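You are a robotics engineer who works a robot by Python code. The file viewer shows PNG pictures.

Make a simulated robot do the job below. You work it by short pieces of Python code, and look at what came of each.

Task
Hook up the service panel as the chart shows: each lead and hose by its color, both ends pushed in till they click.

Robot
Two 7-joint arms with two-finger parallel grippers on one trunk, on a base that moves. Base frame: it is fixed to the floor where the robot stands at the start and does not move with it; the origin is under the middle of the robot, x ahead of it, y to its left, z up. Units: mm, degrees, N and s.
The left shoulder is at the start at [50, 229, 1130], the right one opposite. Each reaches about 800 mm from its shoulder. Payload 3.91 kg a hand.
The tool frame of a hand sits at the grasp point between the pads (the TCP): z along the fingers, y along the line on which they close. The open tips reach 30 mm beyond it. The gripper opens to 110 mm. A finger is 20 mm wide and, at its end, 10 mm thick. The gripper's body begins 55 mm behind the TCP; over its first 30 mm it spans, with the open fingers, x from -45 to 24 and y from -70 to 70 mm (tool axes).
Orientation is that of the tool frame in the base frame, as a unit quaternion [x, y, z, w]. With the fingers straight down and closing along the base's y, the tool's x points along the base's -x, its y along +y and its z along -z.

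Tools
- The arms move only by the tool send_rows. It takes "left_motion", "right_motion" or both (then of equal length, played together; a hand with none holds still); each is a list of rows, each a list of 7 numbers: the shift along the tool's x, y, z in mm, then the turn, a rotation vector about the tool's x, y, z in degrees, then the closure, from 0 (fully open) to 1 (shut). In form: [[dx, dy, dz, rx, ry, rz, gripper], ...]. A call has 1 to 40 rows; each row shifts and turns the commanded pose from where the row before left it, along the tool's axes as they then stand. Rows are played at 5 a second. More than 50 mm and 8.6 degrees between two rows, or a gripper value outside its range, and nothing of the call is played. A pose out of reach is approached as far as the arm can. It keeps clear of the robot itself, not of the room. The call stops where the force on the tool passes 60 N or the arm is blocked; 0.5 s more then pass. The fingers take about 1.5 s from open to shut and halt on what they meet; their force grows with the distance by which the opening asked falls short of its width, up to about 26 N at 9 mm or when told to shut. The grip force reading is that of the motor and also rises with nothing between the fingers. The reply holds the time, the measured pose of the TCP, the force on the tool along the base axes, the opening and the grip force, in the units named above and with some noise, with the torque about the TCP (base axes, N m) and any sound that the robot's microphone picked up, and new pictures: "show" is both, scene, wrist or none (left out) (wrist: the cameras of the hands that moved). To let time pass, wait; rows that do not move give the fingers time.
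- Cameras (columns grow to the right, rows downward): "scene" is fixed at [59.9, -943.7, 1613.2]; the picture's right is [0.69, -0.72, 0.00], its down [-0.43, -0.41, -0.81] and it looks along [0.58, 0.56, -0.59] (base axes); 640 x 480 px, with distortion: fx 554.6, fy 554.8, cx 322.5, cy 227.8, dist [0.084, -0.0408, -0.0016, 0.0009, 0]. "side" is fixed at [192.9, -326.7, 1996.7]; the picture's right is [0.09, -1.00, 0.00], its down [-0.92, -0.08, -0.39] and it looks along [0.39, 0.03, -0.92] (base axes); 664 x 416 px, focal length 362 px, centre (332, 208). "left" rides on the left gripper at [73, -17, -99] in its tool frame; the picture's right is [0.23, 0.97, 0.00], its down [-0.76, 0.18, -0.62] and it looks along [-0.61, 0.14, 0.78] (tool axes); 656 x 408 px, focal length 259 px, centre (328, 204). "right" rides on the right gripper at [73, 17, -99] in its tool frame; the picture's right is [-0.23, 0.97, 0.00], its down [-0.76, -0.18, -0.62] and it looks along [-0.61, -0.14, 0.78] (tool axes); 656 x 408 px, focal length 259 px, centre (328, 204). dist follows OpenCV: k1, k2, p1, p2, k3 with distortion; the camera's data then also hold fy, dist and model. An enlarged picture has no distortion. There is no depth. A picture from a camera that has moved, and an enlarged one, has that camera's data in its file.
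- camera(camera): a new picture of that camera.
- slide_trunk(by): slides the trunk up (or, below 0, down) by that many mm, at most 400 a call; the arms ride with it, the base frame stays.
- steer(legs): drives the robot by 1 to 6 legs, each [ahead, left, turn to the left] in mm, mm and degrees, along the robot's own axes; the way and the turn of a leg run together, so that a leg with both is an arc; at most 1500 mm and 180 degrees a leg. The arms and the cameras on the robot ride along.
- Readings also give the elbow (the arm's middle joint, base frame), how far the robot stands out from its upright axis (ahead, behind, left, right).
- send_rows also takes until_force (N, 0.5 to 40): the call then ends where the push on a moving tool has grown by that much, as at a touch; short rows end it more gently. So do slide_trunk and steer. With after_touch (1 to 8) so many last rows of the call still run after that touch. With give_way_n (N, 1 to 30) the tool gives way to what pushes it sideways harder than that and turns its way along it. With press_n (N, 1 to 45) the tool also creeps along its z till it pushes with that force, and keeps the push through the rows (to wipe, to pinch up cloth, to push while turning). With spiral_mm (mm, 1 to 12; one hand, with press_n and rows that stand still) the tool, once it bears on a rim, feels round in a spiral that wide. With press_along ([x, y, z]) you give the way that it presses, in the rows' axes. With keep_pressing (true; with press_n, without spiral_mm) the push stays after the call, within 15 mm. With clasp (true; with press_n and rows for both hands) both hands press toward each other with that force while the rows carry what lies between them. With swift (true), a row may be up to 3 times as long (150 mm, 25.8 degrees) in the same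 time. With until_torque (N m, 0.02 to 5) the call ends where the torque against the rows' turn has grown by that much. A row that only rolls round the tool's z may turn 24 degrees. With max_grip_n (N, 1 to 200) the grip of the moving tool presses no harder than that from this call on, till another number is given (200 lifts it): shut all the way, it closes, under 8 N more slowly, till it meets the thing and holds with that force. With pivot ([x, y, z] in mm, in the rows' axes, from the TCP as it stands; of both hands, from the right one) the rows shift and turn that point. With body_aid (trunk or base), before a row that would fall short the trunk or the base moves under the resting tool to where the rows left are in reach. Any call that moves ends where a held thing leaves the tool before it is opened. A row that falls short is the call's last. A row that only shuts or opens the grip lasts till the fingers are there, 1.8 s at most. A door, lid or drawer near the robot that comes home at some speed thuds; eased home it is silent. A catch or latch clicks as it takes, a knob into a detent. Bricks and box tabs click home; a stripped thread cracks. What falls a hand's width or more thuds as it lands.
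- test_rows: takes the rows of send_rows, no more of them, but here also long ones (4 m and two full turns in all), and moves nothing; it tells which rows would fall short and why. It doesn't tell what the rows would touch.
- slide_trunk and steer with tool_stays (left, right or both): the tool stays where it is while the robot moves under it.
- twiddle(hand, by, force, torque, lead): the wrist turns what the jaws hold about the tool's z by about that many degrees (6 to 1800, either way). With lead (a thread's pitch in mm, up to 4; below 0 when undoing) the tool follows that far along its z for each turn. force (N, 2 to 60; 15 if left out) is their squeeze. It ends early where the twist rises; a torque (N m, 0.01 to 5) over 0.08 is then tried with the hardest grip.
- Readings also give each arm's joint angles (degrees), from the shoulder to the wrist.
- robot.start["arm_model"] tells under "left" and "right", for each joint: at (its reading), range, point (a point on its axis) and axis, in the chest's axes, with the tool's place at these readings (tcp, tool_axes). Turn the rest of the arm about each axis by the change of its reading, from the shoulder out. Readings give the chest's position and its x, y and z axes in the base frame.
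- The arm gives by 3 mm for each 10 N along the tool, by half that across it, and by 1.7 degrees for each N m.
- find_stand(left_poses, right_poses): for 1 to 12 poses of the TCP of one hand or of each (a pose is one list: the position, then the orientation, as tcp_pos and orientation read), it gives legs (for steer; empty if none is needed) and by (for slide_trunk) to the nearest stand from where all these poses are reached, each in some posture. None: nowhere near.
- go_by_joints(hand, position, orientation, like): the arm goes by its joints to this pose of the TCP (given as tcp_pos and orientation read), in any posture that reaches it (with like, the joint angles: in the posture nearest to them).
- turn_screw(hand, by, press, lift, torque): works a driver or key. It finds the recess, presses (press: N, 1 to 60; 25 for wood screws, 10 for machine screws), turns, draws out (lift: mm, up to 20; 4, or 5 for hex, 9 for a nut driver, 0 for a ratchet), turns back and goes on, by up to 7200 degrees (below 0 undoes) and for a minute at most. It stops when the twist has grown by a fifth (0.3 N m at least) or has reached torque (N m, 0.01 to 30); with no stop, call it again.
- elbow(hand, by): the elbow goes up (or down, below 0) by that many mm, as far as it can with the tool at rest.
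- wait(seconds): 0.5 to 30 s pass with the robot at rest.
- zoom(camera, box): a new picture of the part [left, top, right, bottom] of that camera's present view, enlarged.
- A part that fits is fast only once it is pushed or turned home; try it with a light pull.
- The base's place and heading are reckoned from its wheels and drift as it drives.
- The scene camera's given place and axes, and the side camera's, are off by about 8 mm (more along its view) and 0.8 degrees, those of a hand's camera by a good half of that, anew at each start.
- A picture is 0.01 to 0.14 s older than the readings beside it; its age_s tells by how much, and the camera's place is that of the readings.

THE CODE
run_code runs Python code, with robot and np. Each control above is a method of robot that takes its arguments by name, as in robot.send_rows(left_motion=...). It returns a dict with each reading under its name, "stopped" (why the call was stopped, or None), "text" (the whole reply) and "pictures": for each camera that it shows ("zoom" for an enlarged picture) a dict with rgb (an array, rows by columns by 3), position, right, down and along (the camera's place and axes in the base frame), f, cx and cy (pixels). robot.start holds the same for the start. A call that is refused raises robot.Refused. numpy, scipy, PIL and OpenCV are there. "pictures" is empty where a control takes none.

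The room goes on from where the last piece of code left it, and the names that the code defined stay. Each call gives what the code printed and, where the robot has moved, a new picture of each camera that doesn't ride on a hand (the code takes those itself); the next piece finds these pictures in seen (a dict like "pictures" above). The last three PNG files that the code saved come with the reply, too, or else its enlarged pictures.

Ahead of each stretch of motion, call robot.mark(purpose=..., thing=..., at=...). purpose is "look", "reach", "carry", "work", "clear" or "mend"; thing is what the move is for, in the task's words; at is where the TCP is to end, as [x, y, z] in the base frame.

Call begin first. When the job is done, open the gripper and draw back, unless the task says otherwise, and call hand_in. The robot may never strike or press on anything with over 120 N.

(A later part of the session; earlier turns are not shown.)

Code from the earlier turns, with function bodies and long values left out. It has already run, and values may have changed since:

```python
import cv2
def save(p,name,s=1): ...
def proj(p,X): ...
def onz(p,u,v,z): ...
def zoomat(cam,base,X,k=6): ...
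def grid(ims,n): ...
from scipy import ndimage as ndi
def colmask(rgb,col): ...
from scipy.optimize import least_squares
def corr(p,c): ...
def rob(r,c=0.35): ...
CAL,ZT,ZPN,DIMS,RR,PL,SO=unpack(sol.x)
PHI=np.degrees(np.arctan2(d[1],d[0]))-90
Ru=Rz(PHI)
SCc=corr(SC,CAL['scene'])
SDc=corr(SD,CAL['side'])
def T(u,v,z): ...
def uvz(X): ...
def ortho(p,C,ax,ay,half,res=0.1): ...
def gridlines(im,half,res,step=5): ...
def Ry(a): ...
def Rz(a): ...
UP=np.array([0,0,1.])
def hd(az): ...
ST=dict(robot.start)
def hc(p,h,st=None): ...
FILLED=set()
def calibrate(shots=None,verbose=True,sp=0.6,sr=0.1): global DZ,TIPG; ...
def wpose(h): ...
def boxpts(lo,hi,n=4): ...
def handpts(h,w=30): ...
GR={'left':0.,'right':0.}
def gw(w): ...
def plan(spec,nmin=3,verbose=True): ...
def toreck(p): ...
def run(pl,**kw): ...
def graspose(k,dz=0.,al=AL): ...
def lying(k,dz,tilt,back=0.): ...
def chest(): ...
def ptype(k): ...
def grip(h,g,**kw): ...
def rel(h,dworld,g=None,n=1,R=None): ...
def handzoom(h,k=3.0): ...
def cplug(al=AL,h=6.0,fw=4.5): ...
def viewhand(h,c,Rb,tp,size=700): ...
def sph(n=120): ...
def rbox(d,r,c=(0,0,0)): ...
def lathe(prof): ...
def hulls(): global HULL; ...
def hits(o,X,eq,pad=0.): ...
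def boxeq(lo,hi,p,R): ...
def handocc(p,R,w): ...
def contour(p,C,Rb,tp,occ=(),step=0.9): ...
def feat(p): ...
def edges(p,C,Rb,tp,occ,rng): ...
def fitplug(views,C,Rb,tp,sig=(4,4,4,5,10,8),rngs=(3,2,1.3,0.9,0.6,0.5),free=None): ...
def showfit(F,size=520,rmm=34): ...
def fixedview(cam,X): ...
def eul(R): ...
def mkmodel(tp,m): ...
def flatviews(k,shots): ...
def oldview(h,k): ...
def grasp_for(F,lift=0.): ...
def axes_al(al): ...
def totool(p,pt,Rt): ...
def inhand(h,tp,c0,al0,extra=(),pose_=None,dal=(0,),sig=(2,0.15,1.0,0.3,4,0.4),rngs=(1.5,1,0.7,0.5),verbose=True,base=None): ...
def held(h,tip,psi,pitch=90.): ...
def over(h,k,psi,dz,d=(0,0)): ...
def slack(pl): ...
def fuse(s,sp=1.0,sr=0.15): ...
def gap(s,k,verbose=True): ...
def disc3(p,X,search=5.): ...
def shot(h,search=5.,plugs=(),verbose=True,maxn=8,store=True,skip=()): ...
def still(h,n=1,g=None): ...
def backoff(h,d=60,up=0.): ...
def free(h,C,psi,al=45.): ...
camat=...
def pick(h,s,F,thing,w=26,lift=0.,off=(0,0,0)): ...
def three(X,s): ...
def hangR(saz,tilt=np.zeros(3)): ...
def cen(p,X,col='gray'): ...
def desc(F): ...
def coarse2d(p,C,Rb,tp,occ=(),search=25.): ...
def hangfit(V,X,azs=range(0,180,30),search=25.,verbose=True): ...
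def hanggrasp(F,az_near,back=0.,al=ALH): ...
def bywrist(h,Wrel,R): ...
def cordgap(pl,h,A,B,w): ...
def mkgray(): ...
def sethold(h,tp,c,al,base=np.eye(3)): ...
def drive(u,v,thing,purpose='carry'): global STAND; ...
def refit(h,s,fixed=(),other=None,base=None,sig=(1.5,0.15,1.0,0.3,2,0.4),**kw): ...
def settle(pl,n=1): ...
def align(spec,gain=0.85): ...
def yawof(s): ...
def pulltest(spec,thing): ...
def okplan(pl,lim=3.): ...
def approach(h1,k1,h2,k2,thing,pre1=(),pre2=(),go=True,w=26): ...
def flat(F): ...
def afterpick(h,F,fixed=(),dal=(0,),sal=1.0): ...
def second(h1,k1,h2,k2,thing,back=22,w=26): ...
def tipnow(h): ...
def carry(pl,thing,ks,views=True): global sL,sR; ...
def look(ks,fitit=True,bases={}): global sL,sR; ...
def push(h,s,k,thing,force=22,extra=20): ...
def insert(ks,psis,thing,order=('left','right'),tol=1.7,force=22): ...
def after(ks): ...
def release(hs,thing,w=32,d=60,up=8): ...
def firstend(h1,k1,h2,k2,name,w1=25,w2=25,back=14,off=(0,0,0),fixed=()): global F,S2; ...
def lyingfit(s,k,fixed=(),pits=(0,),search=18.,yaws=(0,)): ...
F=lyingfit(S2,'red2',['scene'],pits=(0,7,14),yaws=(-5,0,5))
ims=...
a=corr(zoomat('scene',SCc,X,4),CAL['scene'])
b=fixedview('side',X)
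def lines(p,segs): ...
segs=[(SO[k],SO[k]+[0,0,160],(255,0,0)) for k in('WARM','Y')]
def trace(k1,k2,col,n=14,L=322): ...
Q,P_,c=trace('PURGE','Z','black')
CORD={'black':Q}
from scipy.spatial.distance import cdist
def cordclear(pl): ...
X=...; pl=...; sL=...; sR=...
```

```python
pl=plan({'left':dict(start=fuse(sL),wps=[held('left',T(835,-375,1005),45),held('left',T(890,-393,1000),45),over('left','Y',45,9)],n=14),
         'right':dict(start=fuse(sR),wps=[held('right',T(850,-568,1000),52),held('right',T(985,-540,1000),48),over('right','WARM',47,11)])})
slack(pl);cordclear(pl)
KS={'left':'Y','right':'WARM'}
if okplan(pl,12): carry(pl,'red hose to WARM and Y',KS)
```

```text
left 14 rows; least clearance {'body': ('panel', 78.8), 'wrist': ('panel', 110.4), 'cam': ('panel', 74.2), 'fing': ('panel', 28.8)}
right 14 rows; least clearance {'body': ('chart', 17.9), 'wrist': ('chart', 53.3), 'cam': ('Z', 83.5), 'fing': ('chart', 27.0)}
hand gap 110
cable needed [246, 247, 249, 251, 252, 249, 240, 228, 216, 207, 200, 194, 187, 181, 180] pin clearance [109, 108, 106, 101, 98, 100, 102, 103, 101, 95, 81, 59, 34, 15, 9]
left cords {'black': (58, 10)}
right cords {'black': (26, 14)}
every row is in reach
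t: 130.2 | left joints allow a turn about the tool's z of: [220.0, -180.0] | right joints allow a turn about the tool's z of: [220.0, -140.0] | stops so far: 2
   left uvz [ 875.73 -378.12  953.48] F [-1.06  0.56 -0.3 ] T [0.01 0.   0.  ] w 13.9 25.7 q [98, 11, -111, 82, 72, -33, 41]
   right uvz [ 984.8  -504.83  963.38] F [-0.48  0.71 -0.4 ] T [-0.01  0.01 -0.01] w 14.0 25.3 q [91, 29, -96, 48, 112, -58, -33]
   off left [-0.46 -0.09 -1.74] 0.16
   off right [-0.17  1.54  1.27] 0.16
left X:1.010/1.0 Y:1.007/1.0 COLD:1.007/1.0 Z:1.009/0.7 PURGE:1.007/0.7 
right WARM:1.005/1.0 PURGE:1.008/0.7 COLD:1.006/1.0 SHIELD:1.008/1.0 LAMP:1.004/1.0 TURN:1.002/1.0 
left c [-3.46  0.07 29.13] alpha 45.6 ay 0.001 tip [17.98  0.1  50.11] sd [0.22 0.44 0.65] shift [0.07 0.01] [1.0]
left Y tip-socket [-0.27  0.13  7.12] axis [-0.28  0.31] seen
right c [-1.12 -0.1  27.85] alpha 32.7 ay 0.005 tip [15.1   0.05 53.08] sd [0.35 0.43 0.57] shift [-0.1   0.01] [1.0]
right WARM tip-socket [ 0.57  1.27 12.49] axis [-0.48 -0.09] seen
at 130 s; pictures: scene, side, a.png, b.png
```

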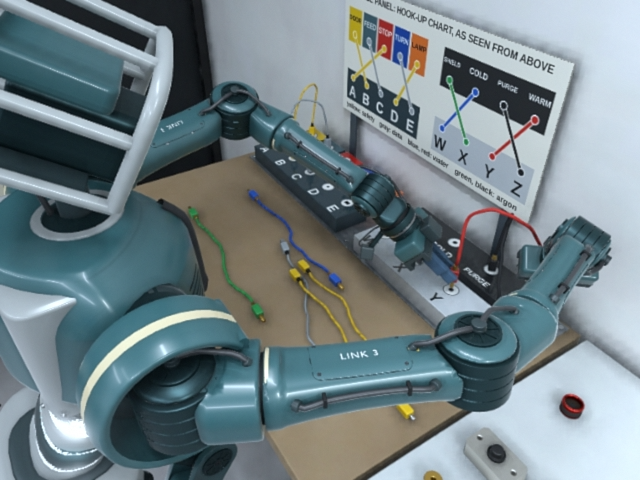

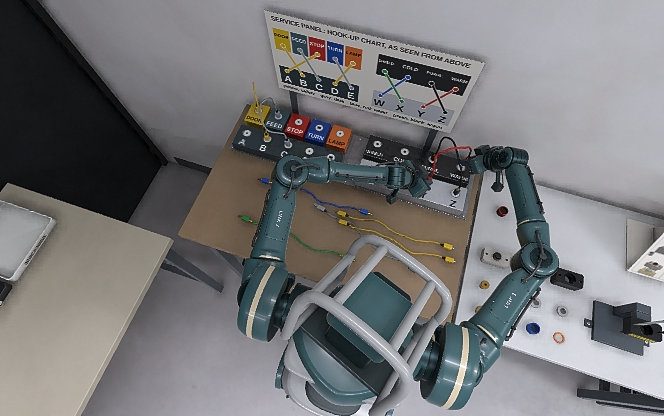

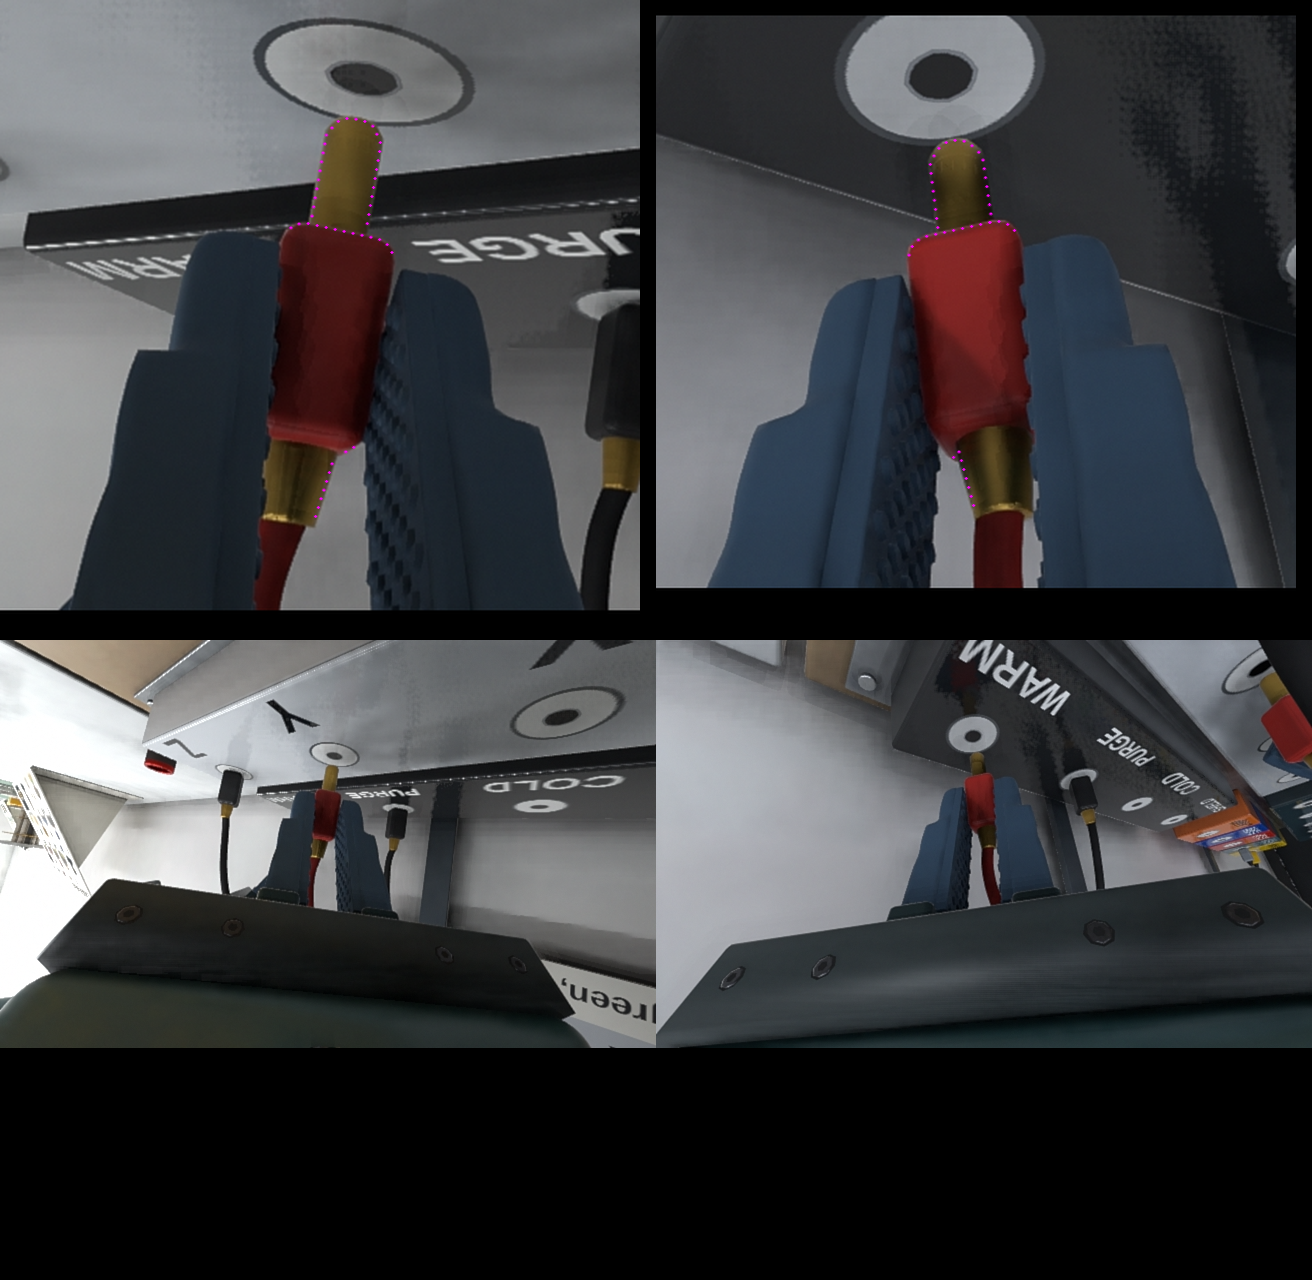

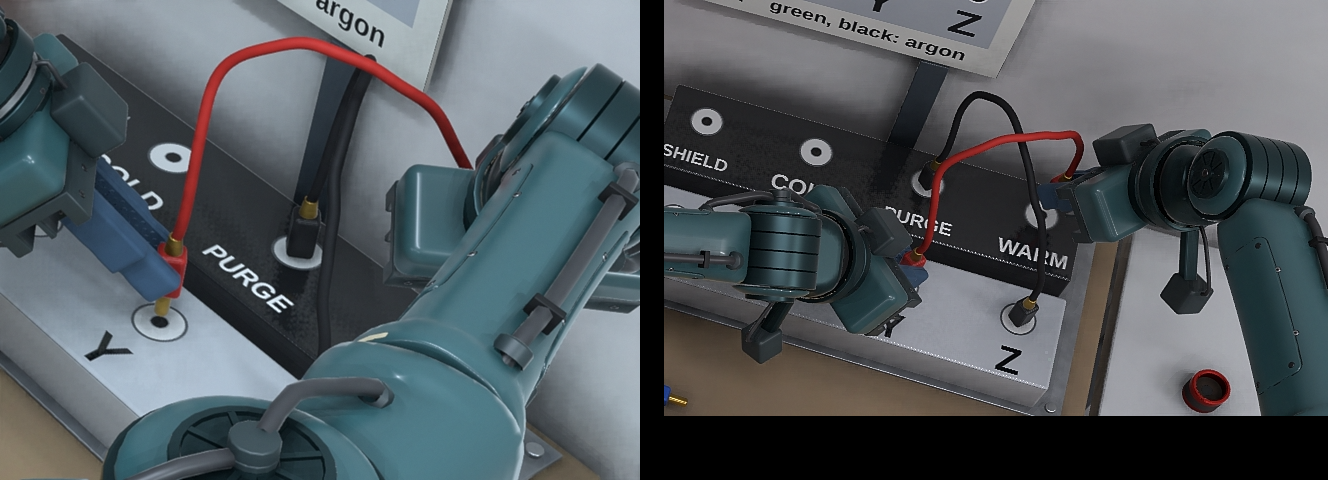

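```python
def pulltest(spec,thing):
    pl={h:dict(rows=rel(h,[0,0,float(np.clip(0.55*ST[h+'_ft_force'][2]+3.9,3,20))],n=2)+still(h,2)) for h in spec}
    robot.mark(purpose='work',thing=thing+', light pull',at=toreck(wpose(list(spec)[0])[0]));r=run(pl)
    for h,k in spec.items(): gap(shot(h,store=False,verbose=False),k)
if insert(KS,{'left':45,'right':47},'red hose plug'): pulltest(KS,'red hose')
after(KS)
```

```text
left Y tip-socket [-0.27  0.13  7.12] axis [-0.28  0.31] seen
t: 132.9 | left joints allow a turn about the tool's z of: [260.0, -190.0] | heard: snap | stops so far: 2 | stopped in row 10 (left hand): the force on the tool changed by as much as was asked; the commanded pose now lies on the row's line, as far along as the tool got
   left uvz [ 876.01 -378.7   929.08] F [-2.49  2.17  2.4 ] T [ 0.01 -0.03  0.01] w 13.9 26.0 q [95, 11, -112, 81, 67, -31, 44]
left Y tip-socket [  0.61  -0.51 -16.09] axis [ 0.2  -0.13] NOT SEEN
right WARM tip-socket [ 0.17  1.62 13.25] axis [-0.45 -0.09] seen
t: 135.8 | right joints allow a turn about the tool's z of: [210.0, -130.0] | heard: snap | stops so far: 2 | stopped in row 11 (right hand): the force on the tool changed by as much as was asked; the commanded pose now lies on the row's line, as far along as the tool got
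   right uvz [ 985.37 -504.75  934.68] F [-0.53  0.9   1.8 ] T [0.1  0.   0.01] w 14.0 26.5 q [87, 28, -94, 47, 110, -56, -35]
right WARM tip-socket [  1.33   1.35 -17.12] axis [-0.23  0.4 ] NOT SEEN
NOT HOME snap -1.1186706434961025
at 136 s; pictures: scene, side, a.png
```

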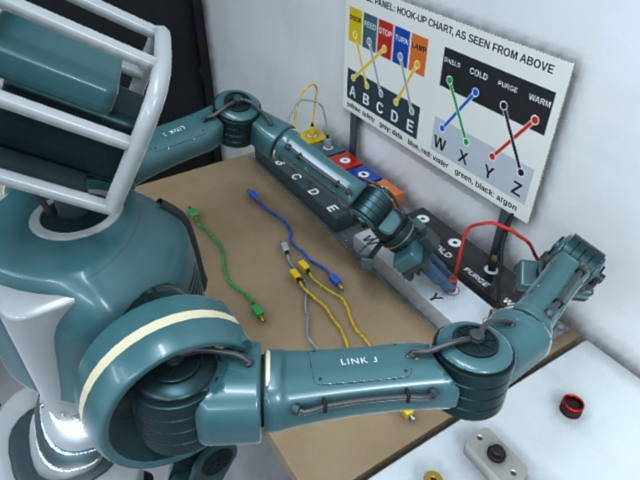

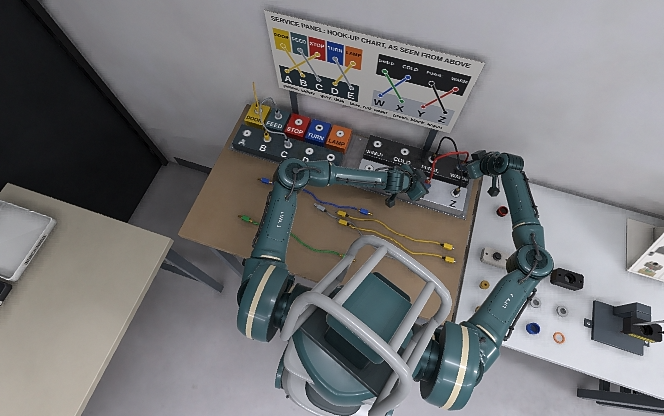

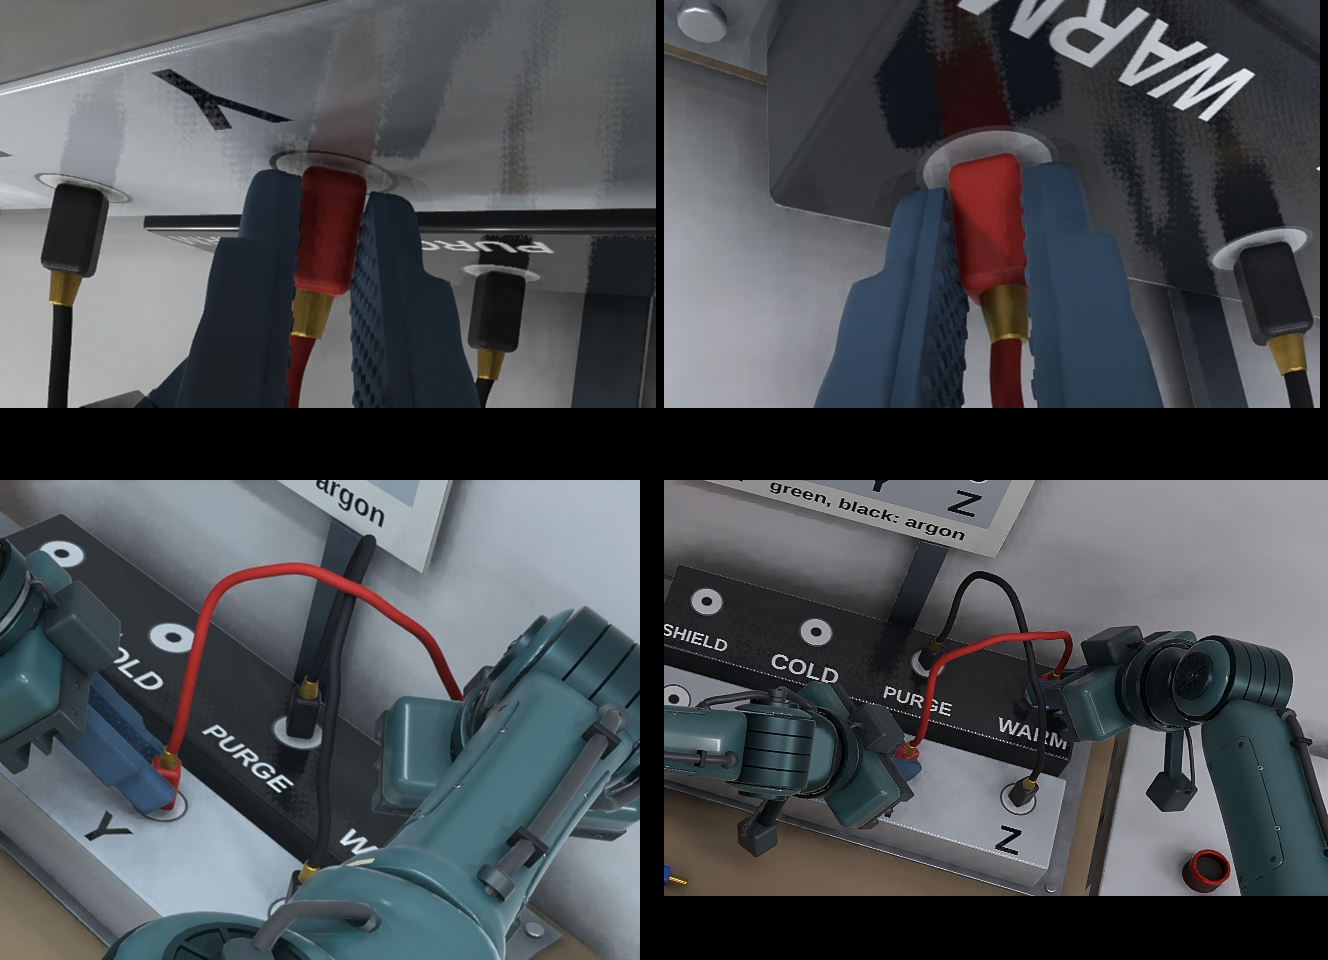

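```python
FILLED.add('WARM')
def insert(ks,psis,thing,order=('left','right'),tol=1.7,force=22):
    S={h:shot(h,store=False,verbose=False) for h in order}
    if max(np.hypot(*gap(S[h],ks[h],False)[0][:2]) for h in order)>tol:
        align({h:(S[h],ks[h],psis[h],4.) for h in order})
    for h in order:
        s=shot(h,store=False,verbose=False);d,_,_=gap(s,ks[h])
        if np.hypot(*d[:2])>tol+0.6: print('not aligned');return False
        r,rest=push(h,s,ks[h],thing,force)
        if not(r.get('heard') and -2<rest<1.0): print('NOT HOME',r.get('heard'),rest);return False
        FILLED.add(ks[h])
    return True
pulltest(KS,'red hose')
if max(ST['left_ft_force'][2],ST['right_ft_force'][2])<-1.5:
    release(['left','right'],'red hose',d=65)
    PL['y3b'][:]=np.r_[T(674.1,-529,0)[:2],PHI-90.5]
    p,R=wpose('right')
    pl=plan({'left':dict(wps=[lying('y3a',110,30,15),graspose('y3a',32)],g=gw(22)),'right':dict(wps=[(p+T(-120,-45,20),R),lying('y3b',110,8,-15)],g=gw(28))})
    cordclear(pl)
    if okplan(pl):
        robot.mark(purpose='reach',thing='yellow lead, left plug',at=toreck(pl['left']['P'][-1]));run(settle(pl))
        sL=shot('left');F=lyingfit(sL,'y3a');pt,Rt=fuse(sL)
        v=camat(sL,zoomat('left',hc(sL['base'],'left'),F['C'],1.8),pt,Rt)
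        save(grid([gridlines(ortho(v,np.r_[F['C'][:2],ZT+2.3],T(0,-1,0),T(-1,0,0),50,0.16),50,0.16,10),gridlines(ortho(fixedview('side',F['C']),np.r_[F['C'][:2],ZT+2.3],T(0,-1,0),T(-1,0,0),50,0.16),50,0.16,10),showfit(F,620)[0]],3),'a.png')
        X=T(940,-440,980);save(grid([zoomat('scene',SCc,X,4)['rgb'],zoomat('side',SDc,X,5)['rgb']],2),'b.png')
```

```text
t: 136.6 | left joints allow a turn about the tool's z of: [260.0, -190.0] | right joints allow a turn about the tool's z of: [210.0, -140.0] | stops so far: 2
   left uvz [ 876.4  -379.02  929.38] F [-4.02  0.87 -3.6 ] T [ 0.05  0.17 -0.01] w 13.9 26.3 q [96, 11, -111, 81, 68, -32, 43]
   right uvz [ 985.62 -504.48  934.78] F [ 2.24  1.78 -4.7 ] T [ 0.09 -0.12 -0.02] w 14.0 26.1 q [87, 29, -94, 47, 110, -56, -35]
left Y tip-socket [  0.33  -0.54 -15.95] axis [-0.27  0.3 ] NOT SEEN
right WARM tip-socket [  1.46   1.5  -17.3 ] axis [-0.27  0.04] NOT SEEN
t: 138.9 | left joints allow a turn about the tool's z of: [280.0, -190.0] | right joints allow a turn about the tool's z of: [210.0, -140.0] | stops so far: 2
   left uvz [ 844.24 -346.63  986.38] F [ 0.24 -0.15  0.4 ] T [ 0.03 -0.    0.02] w 31.9 0.0 q [102, 20, -109, 95, 68, -36, 47]
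   right uvz [ 963.1  -531.9   998.88] F [-0.56 -0.24  0.3 ] T [-0.03 -0.01  0.  ] w 31.6 0.2 q [93, 37, -93, 58, 108, -62, -30]
   off left [ 0.26 -0.37  3.29] 0.52
   off right [ 1.11 -1.63  1.41] 0.17
left 16 rows; least clearance {'body': ('table', 68.9), 'wrist': ('table', 109.9), 'cam': ('panel', 123.0), 'fing': ('table', 33.5)}
right 16 rows; least clearance {'body': ('chart', 47.5), 'wrist': ('chart', 82.9), 'cam': ('Z', 131.3), 'fing': ('Z', 41.1)}
hand gap 116
left cords {}
right cords {'black': (31, 3)}
every row is in reach
t: 142.7 | left joints allow a turn about the tool's z of: [170.0, -180.0] | right joints allow a turn about the tool's z of: [200.0, -140.0] | stops so far: 2
   left uvz [ 682.41 -187.53  916.48] F [0.24 0.27 0.1 ] T [ 0.02 -0.   -0.02] w 21.7 0.0 q [110, 1, -127, 98, 106, -98, -3]
   right uvz [ 673.44 -543.26 1000.98] F [-0.07 -0.12  0.7 ] T [ 0.03 -0.02  0.  ] w 27.8 0.1 q [109, 57, -100, 122, 98, -96, -26]
   off left [ 0.69 -1.65  1.69] 0.1
   off right [ 0.06 -0.77  2.03] 0.18
left E:1.004/1.0 
y3a [ 685.87 -166.98  860.41] [84.72  1.55 -0.01] [-0.  0.] [0.97]
at 143 s; pictures: scene, side, a.png, b.png
```

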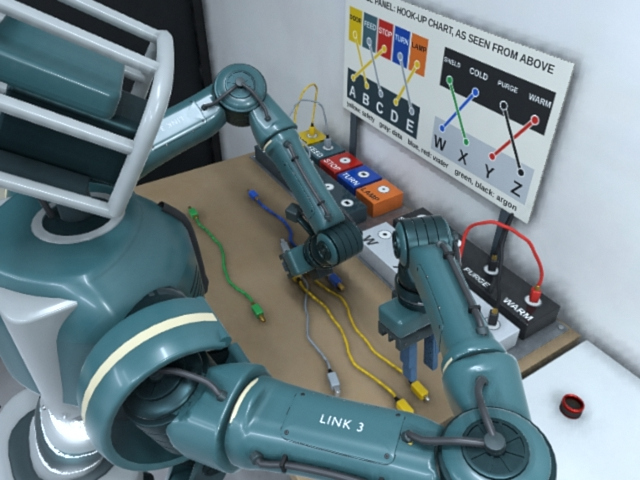

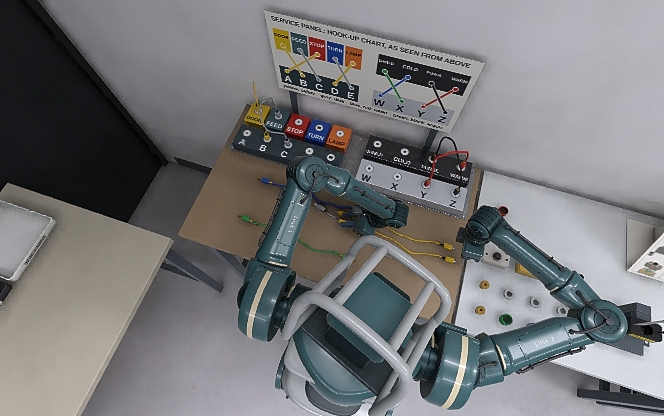

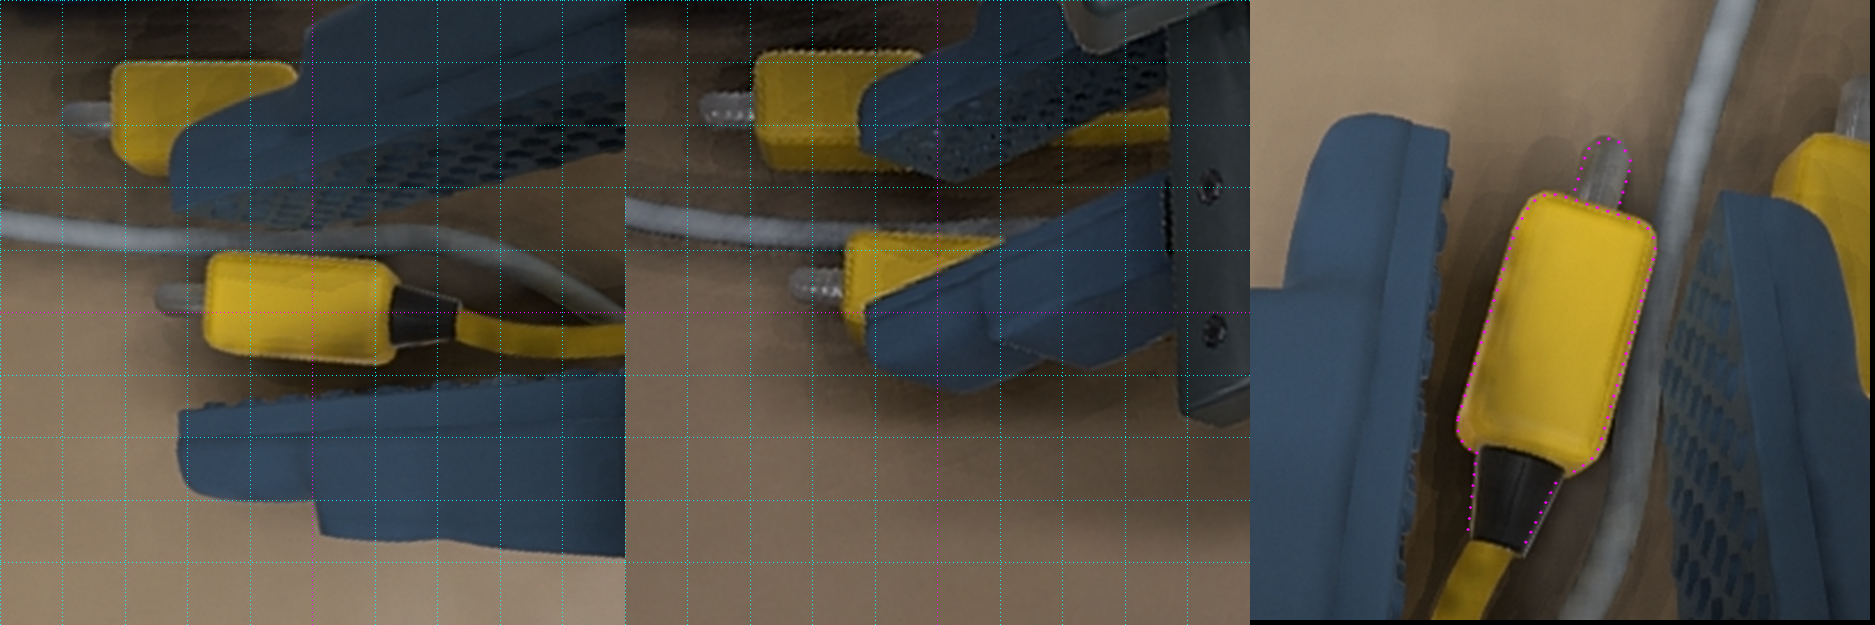

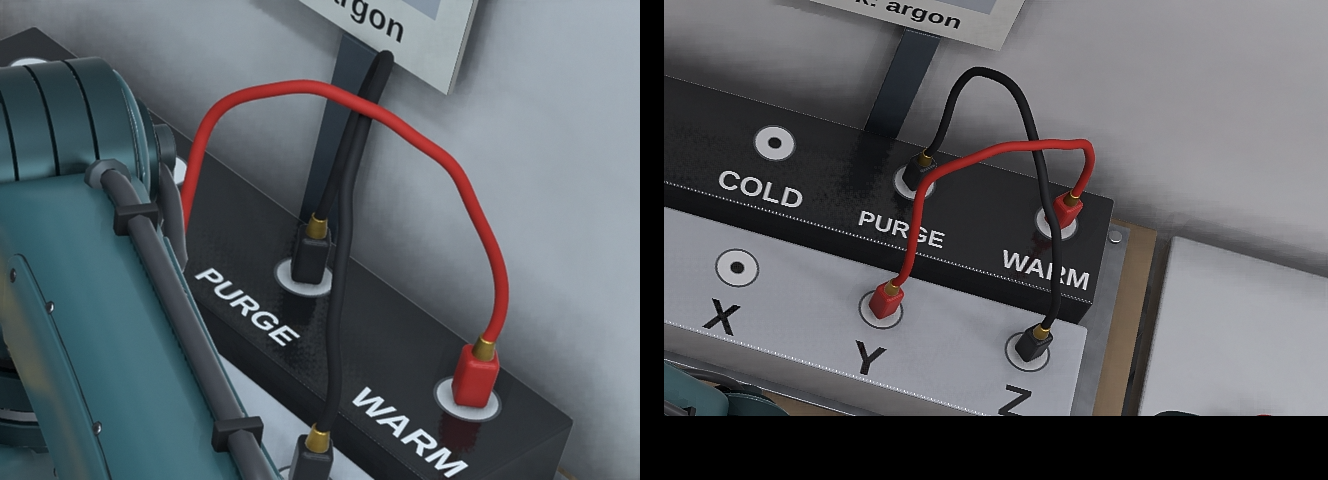

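```python
F=flat(F);F['R']=Rz(PHI+86.5)
p1,R=grasp_for(F,5.2);p1=p1+T(-1.2,0,0);p2=p1+T(-13,0.8,0);p3=p2+[0,0,-4.4]
pt,Rt=fuse(sL)
pl=plan({'left':dict(start=(pt,Rt),wps=[(p1,R)],g=gw(21),n=4)},verbose=False)
pl['left']['rows']+=rel('left',p2-p1,gw(21),3,R)+rel('left',p3-p2,gw(21),2,R);pl['left']['P']=[p3];pl['left']['R']=[R]
robot.mark(purpose='reach',thing='yellow lead, left plug',at=toreck(p3));r=run(pl,until_force=6)
sL=shot('left',store=False);PL['y3a'][:]=np.r_[(F['C']+T(-11,0.6,0))[:2],PHI+86.5]
F=lyingfit(sL,'y3a',search=6);pt,Rt=fuse(sL);print(Rt.T@(F['C']-pt),cplug())
save(grid(showfit(F)+[handzoom('left',1.8)['rgb']],2),'a.png')
```

```text
t: 145.3 | left joints allow a turn about the tool's z of: [170.0, -180.0] | stops so far: 2
   left uvz [ 671.19 -183.64  883.58] F [0.   0.41 0.2 ] T [ 0.03 -0.    0.01] w 21.1 0.1 q [106, 0, -129, 101, 101, -95, -2]
   off left [ 0.21  1.47 -0.97] 0.35
left  
y3a [ 671.99 -167.09  860.24] [95.34  2.19  1.42] [0. 0.] [0.92]
[-3.6   0.84 26.19] [-2.58  0.   28.94]
at 145 s; pictures: scene, side, a.png
```

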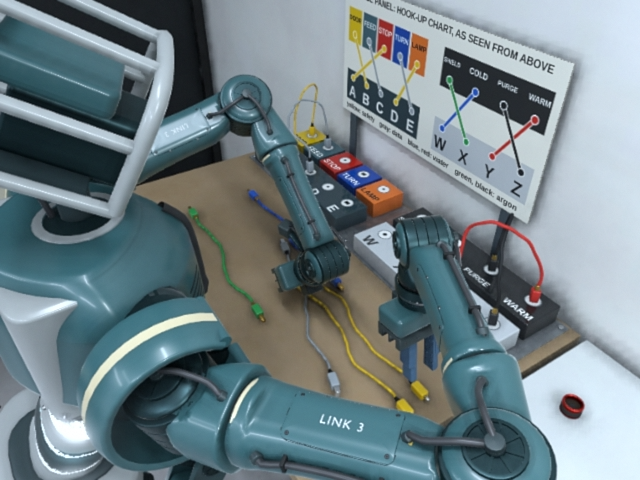

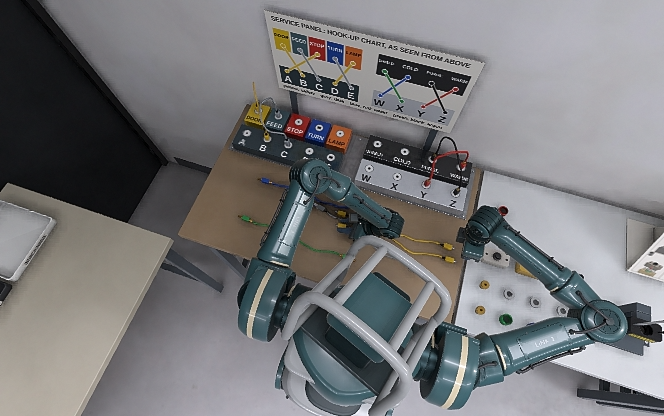

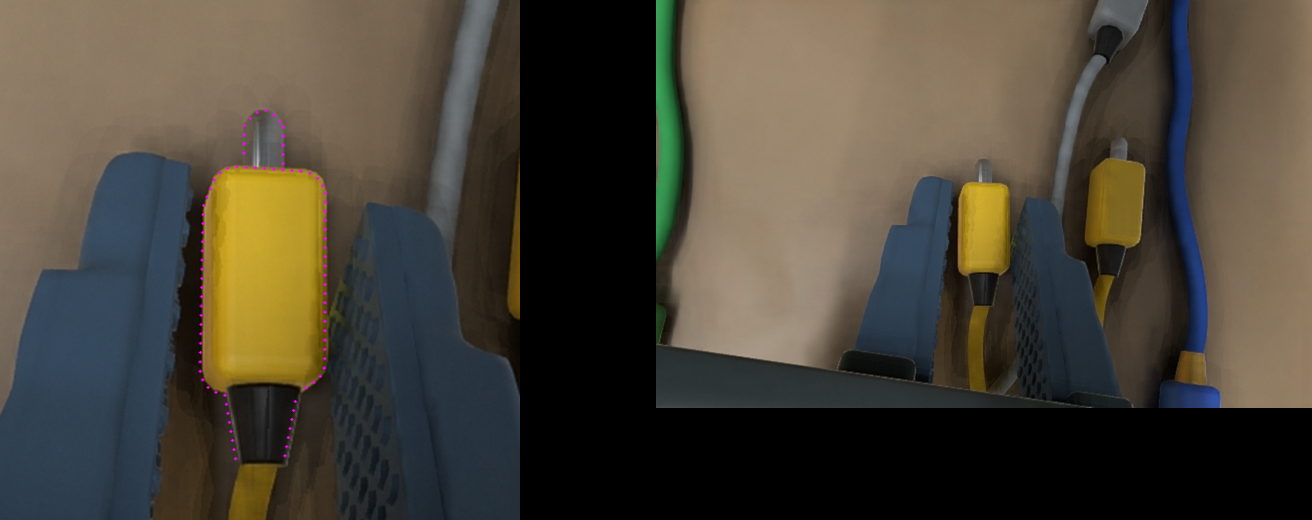

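```python
r=run({'left':dict(rows=rel('left',-3.0*hd(PHI+86.5),R=Rt)+still('left',1))});grip('left',1.0)
F=flat(F);F['R']=Rz(PHI+86.5);FL=afterpick('left',F,sal=2);ims=showfit(FL,480)
PL['y3a'][:]=np.r_[F['C'][:2],PHI+88]
if second('left','y3a','right','y3b','yellow lead, right plug',back=24,w=26):
    S2=shot('right',verbose=False);F=lyingfit(S2,'y3b',pits=(0,7),yaws=(-5,0,5));ims+=showfit(F,480);save(S2['base'],'b.png')
save(grid(ims,3),'a.png')
```

```text
t: 145.8 | left joints allow a turn about the tool's z of: [170.0, -180.0] | stops so far: 2
   left uvz [ 669.73 -186.56  883.68] F [ 0.6  -0.37  0.  ] T [-0.02  0.01  0.  ] w 21.1 0.1 q [106, -1, -129, 100, 101, -95, -2]
t: 146.4 | left joints allow a turn about the tool's z of: [170.0, -180.0] | stops so far: 2
   left uvz [ 669.71 -186.46  883.78] F [-0.   -0.41  0.8 ] T [ 0.01  0.   -0.02] w 14.3 25.5 q [106, -1, -129, 100, 101, -95, -2]
expected [-3.69  2.12 28.35] 44.9
left c [-1.45  0.06 30.25] alpha 45.4 ay 0.005 tip [15.    0.16 46.46] sd [0.28 0.62 1.29] shift [ 0.06 -0.01] [0.88]
left 10 rows; least clearance {'body': ('table', 42.6), 'wrist': ('table', 84.7), 'cam': ('table', 133.6), 'fing': ('table', 4.7)}
right 10 rows; least clearance {'body': ('table', 68.9), 'wrist': ('table', 109.9), 'cam': ('table', 160.1), 'fing': ('table', 33.5)}
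hand gap 100
every row is in reach
t: 148.8 | left joints allow a turn about the tool's z of: [150.0, -200.0] | right joints allow a turn about the tool's z of: [170.0, -160.0] | stops so far: 2
   left uvz [ 671.95 -185.93  931.28] F [ 0.17  0.56 -0.4 ] T [ 0.05  0.01 -0.01] w 14.3 25.7 q [110, 37, -115, 120, 99, -67, -15]
   right uvz [ 672.8  -508.04  914.28] F [-0.62  1.29  0.1 ] T [0.   0.02 0.01] w 25.5 0.0 q [105, 23, -122, 113, 90, -105, -4]
   off left [ 0.72 -0.2  -0.36] 0.29
   off right [-0.6   2.6  -0.37] 0.4
y3b [ 674.47 -525.98  859.94] [-90.92   4.28   2.18] [-0.  0.] [0.98]
at 149 s; pictures: scene, side, b.png, a.png
```

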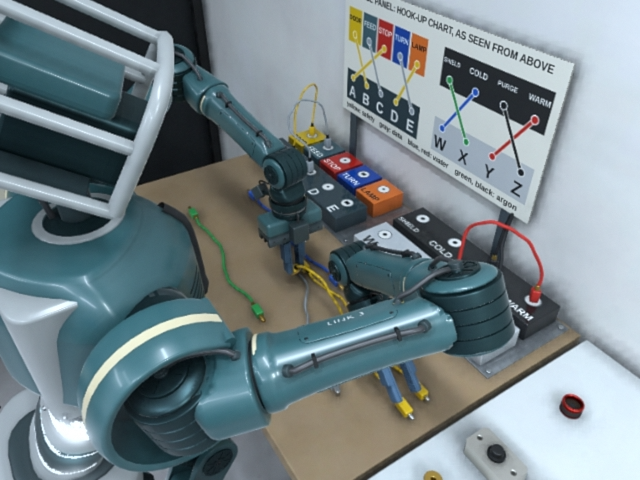

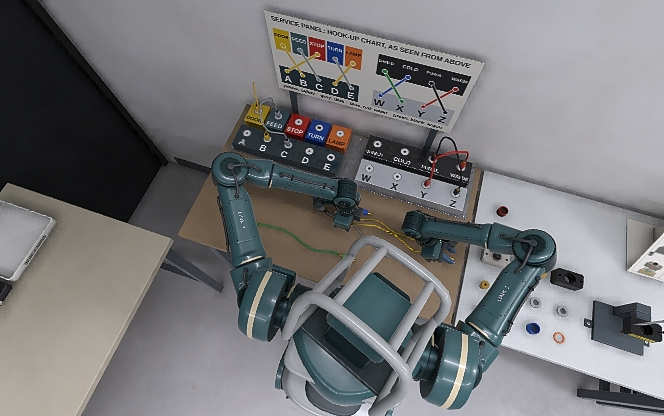

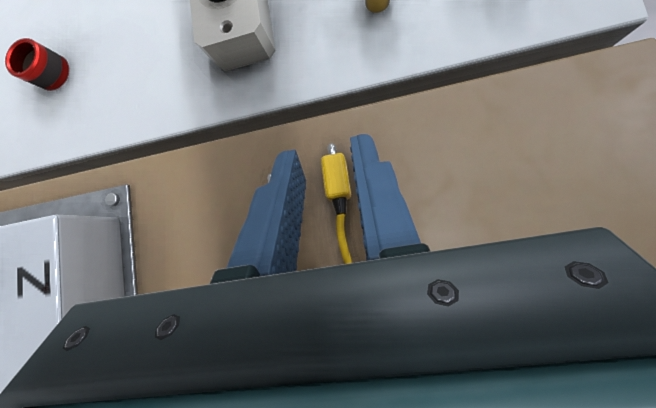

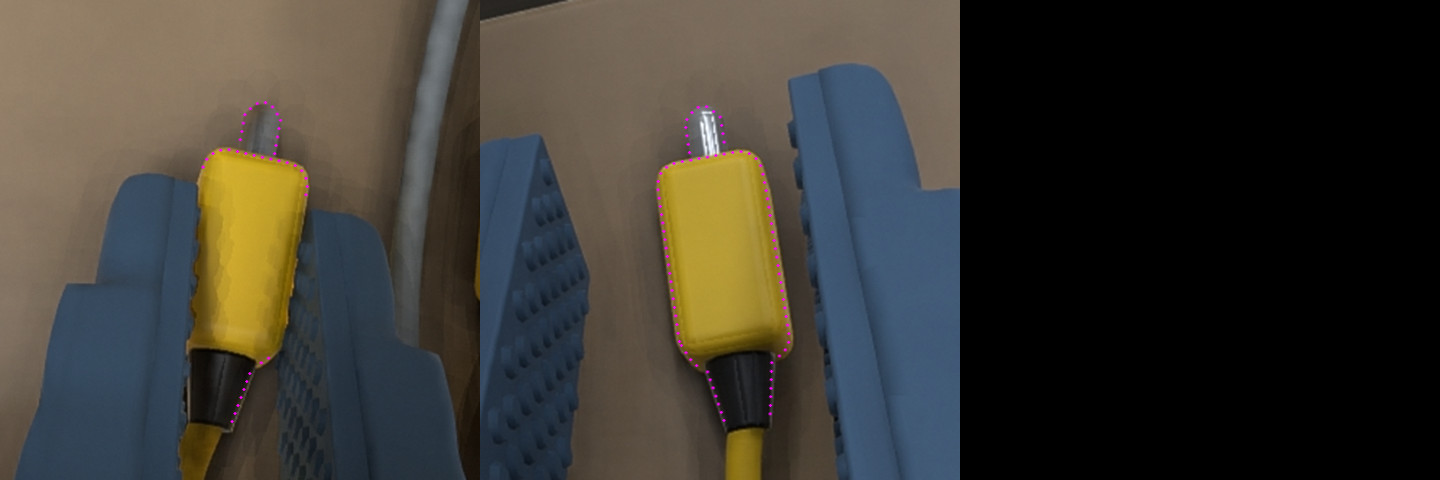

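```python
pick('right',S2,F,'yellow lead, right plug',26,lift=0.8)
if GR['right']==1:
    FR=afterpick('right',F,['scene'],dal=(-3,0,3),sal=4);save(grid(showfit(FR,480),2),'a.png')
    pl=plan({'left':dict(wps=[held('left',T(710,-165,940),75,80),held('left',T(765,-125,1000),45)]),
         'right':dict(wps=[held('right',T(680,-515,905),88,35),held('right',T(770,-345,1000),55)])})
    slack(pl);cordclear(pl)
    if okplan(pl):
        robot.mark(purpose='carry',thing='yellow lead to STOP and A',at=toreck(pl['left']['P'][-1]));run(pl)
        ims=[]
        for nm,(k1,k2,col) in dict(gray1=('FEED','C','gray'),yellow1=('DOOR','B','yellow'),red=('WARM','Y','red')).items():
            if col=='gray':
                _cm=colmask
                colmask=lambda rgb,c:(lambda f:(f[...,2]>f[...,0]+6)&(f.sum(2)>330)&(cv2.morphologyEx(f.mean(2).astype(np.float32),cv2.MORPH_TOPHAT,np.ones((15,15)))>12))(rgb.astype(np.float32))
            Q,P_,c=trace(k1,k2,col)
            if col=='gray': colmask=_cm
            CORD[nm]=Q;print(nm,round(c),np.round(Q@Ru).astype(int).tolist());ims+=[lines(p,[(Q[i],Q[i+1],(0,255,0)) for i in range(len(Q)-1)]) for p in P_]
        save(grid(ims[:4],2),'b.png')
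        drive(302,42,'yellow lead to STOP and A')
        sL=shot('left',14);sR=shot('right',14);calibrate(verbose=2);print(uvz(chest()[0]),tipnow('left'),tipnow('right'))
```

```text
{'body': ('table', 37.7), 'wrist': ('table', 78.7), 'cam': ('table', 128.9), 'fing': ('table', 2.3)}
t: 150.6 | right joints allow a turn about the tool's z of: [170.0, -170.0] | stops so far: 2
   right uvz [ 673.05 -509.52  883.98] F [-0.03 -0.32  0.8 ] T [-0.01 -0.03  0.01] w 25.5 0.0 q [101, 22, -125, 110, 87, -102, -3]
   off right [-1.28 -1.96  0.03] 0.37
t: 151.1 | right joints allow a turn about the tool's z of: [170.0, -170.0] | stops so far: 2
   right uvz [ 672.95 -509.54  883.88] F [ 0.05 -0.19 -0.6 ] T [ 0.03 -0.02  0.04] w 14.0 25.7 q [101, 22, -125, 110, 87, -103, -2]
expected [-4.36  0.5  28.55] 40.7
right c [-3.91 -0.07 28.52] alpha 40.8 ay 0.0 tip [11.18 -0.07 46.01] sd [0.26 0.53 1.07] shift [-0.09  0.01 -0.5   0.15] [0.94, 1.0]
left 15 rows; least clearance {'body': ('table', 131.6), 'wrist': ('table', 184.8), 'cam': ('table', 153.3), 'fing': ('table', 48.8)}
right 15 rows; least clearance {'body': ('table', 43.7), 'wrist': ('table', 85.8), 'cam': ('table', 134.7), 'fing': ('table', 5.7)}
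hand gap 95
cable needed [308, 307, 305, 303, 301, 297, 292, 286, 279, 273, 267, 262, 259, 256, 254, 254] pin clearance [6, 9, 16, 26, 37, 47, 58, 67, 77, 88, 99, 110, 117, 118, 120, 121]
left cords {}
right cords {}
every row is in reach
t: 154.6 | left joints allow a turn about the tool's z of: [180.0, -160.0] | right joints allow a turn about the tool's z of: [150.0, -190.0] | stops so far: 2
   left uvz [ 749.89 -108.79 1042.88] F [0.56 0.24 0.2 ] T [0.02 0.04 0.  ] w 14.2 26.1 q [116, 70, -110, 125, 91, -44, 12]
   right uvz [ 757.26 -360.43 1040.78] F [-0.51 -0.85  0.9 ] T [0.02 0.03 0.02] w 13.9 26.0 q [104, 47, -96, 118, 87, -50, 20]
   off left [ 0.99  1.21 -0.37] 0.2
   off right [ 0.21  2.39 -0.92] 0.24
gray1 53 [[997, 185, 936], [999, 193, 961], [997, 201, 985], [984, 205, 1006], [965, 204, 1020], [945, 204, 1032], [924, 200, 1040], [903, 192, 1038], [884, 180, 1030], [869, 166, 1020], [863, 147, 1008], [871, 129, 997], [880, 116, 979], [889, 107, 959], [892, 105, 936]]
yellow1 31 [[997, 266, 936], [1002, 266, 959], [1007, 267, 981], [1011, 265, 1003], [1009, 261, 1026], [999, 252, 1044], [983, 242, 1056], [963, 231, 1058], [944, 220, 1053], [927, 211, 1040], [914, 204, 1023], [904, 198, 1003], [899, 189, 981], [896, 184, 959], [892, 185, 936]]
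red 11 [[997, -495, 936], [995, -494, 959], [991, -492, 981], [984, -487, 1003], [975, -480, 1022], [964, -469, 1039], [951, -454, 1052], [939, -436, 1058], [928, -416, 1056], [918, -399, 1044], [910, -389, 1026], [904, -388, 1004], [899, -391, 981], [896, -394, 959], [892, -395, 936]]
t: 158.1 | stops so far: 2
left A:1.028/1.0 DOOR:1.026/0.6 FEED:1.026/0.6 D:1.018/1.0 STOP:1.014/1.0 E:1.017/1.0 LAMP:1.012/1.0 W:1.010/0.9 
right E:0.993/1.0 D:0.998/1.0 C:1.003/0.7 LAMP:0.989/1.0 TURN:0.994/1.0 B:1.004/0.7 STOP:0.996/1.0 A:1.003/1.0 
CAL [ 1.35 -3.05  0.48 -0.17  0.21 -0.15] [ 0.5   0.63 13.85 -0.17 -0.01  0.09] DZ 3.56 +- 0.19 tip [-0.38  0.62 -0.57] OFF [ 0.02  5.89 -0.32] sd [0.18 0.18 0.2  0.03 0.04 0.03] [0.51 0.77 0.08]
   left 4 8 0 0.21 [ 0.49 -0.67 -0.13  0.06 -0.1  -0.08] 1.7
   right 4 8 0 0.22 [-0.16  1.22 -0.24  0.02  0.03 -0.05] 1.9
[ 300.64   34.74 1131.86] [768.56 213.   998.63] [776.01  -6.12 999.88]
at 158 s; pictures: scene, side, a.png, b.png
```

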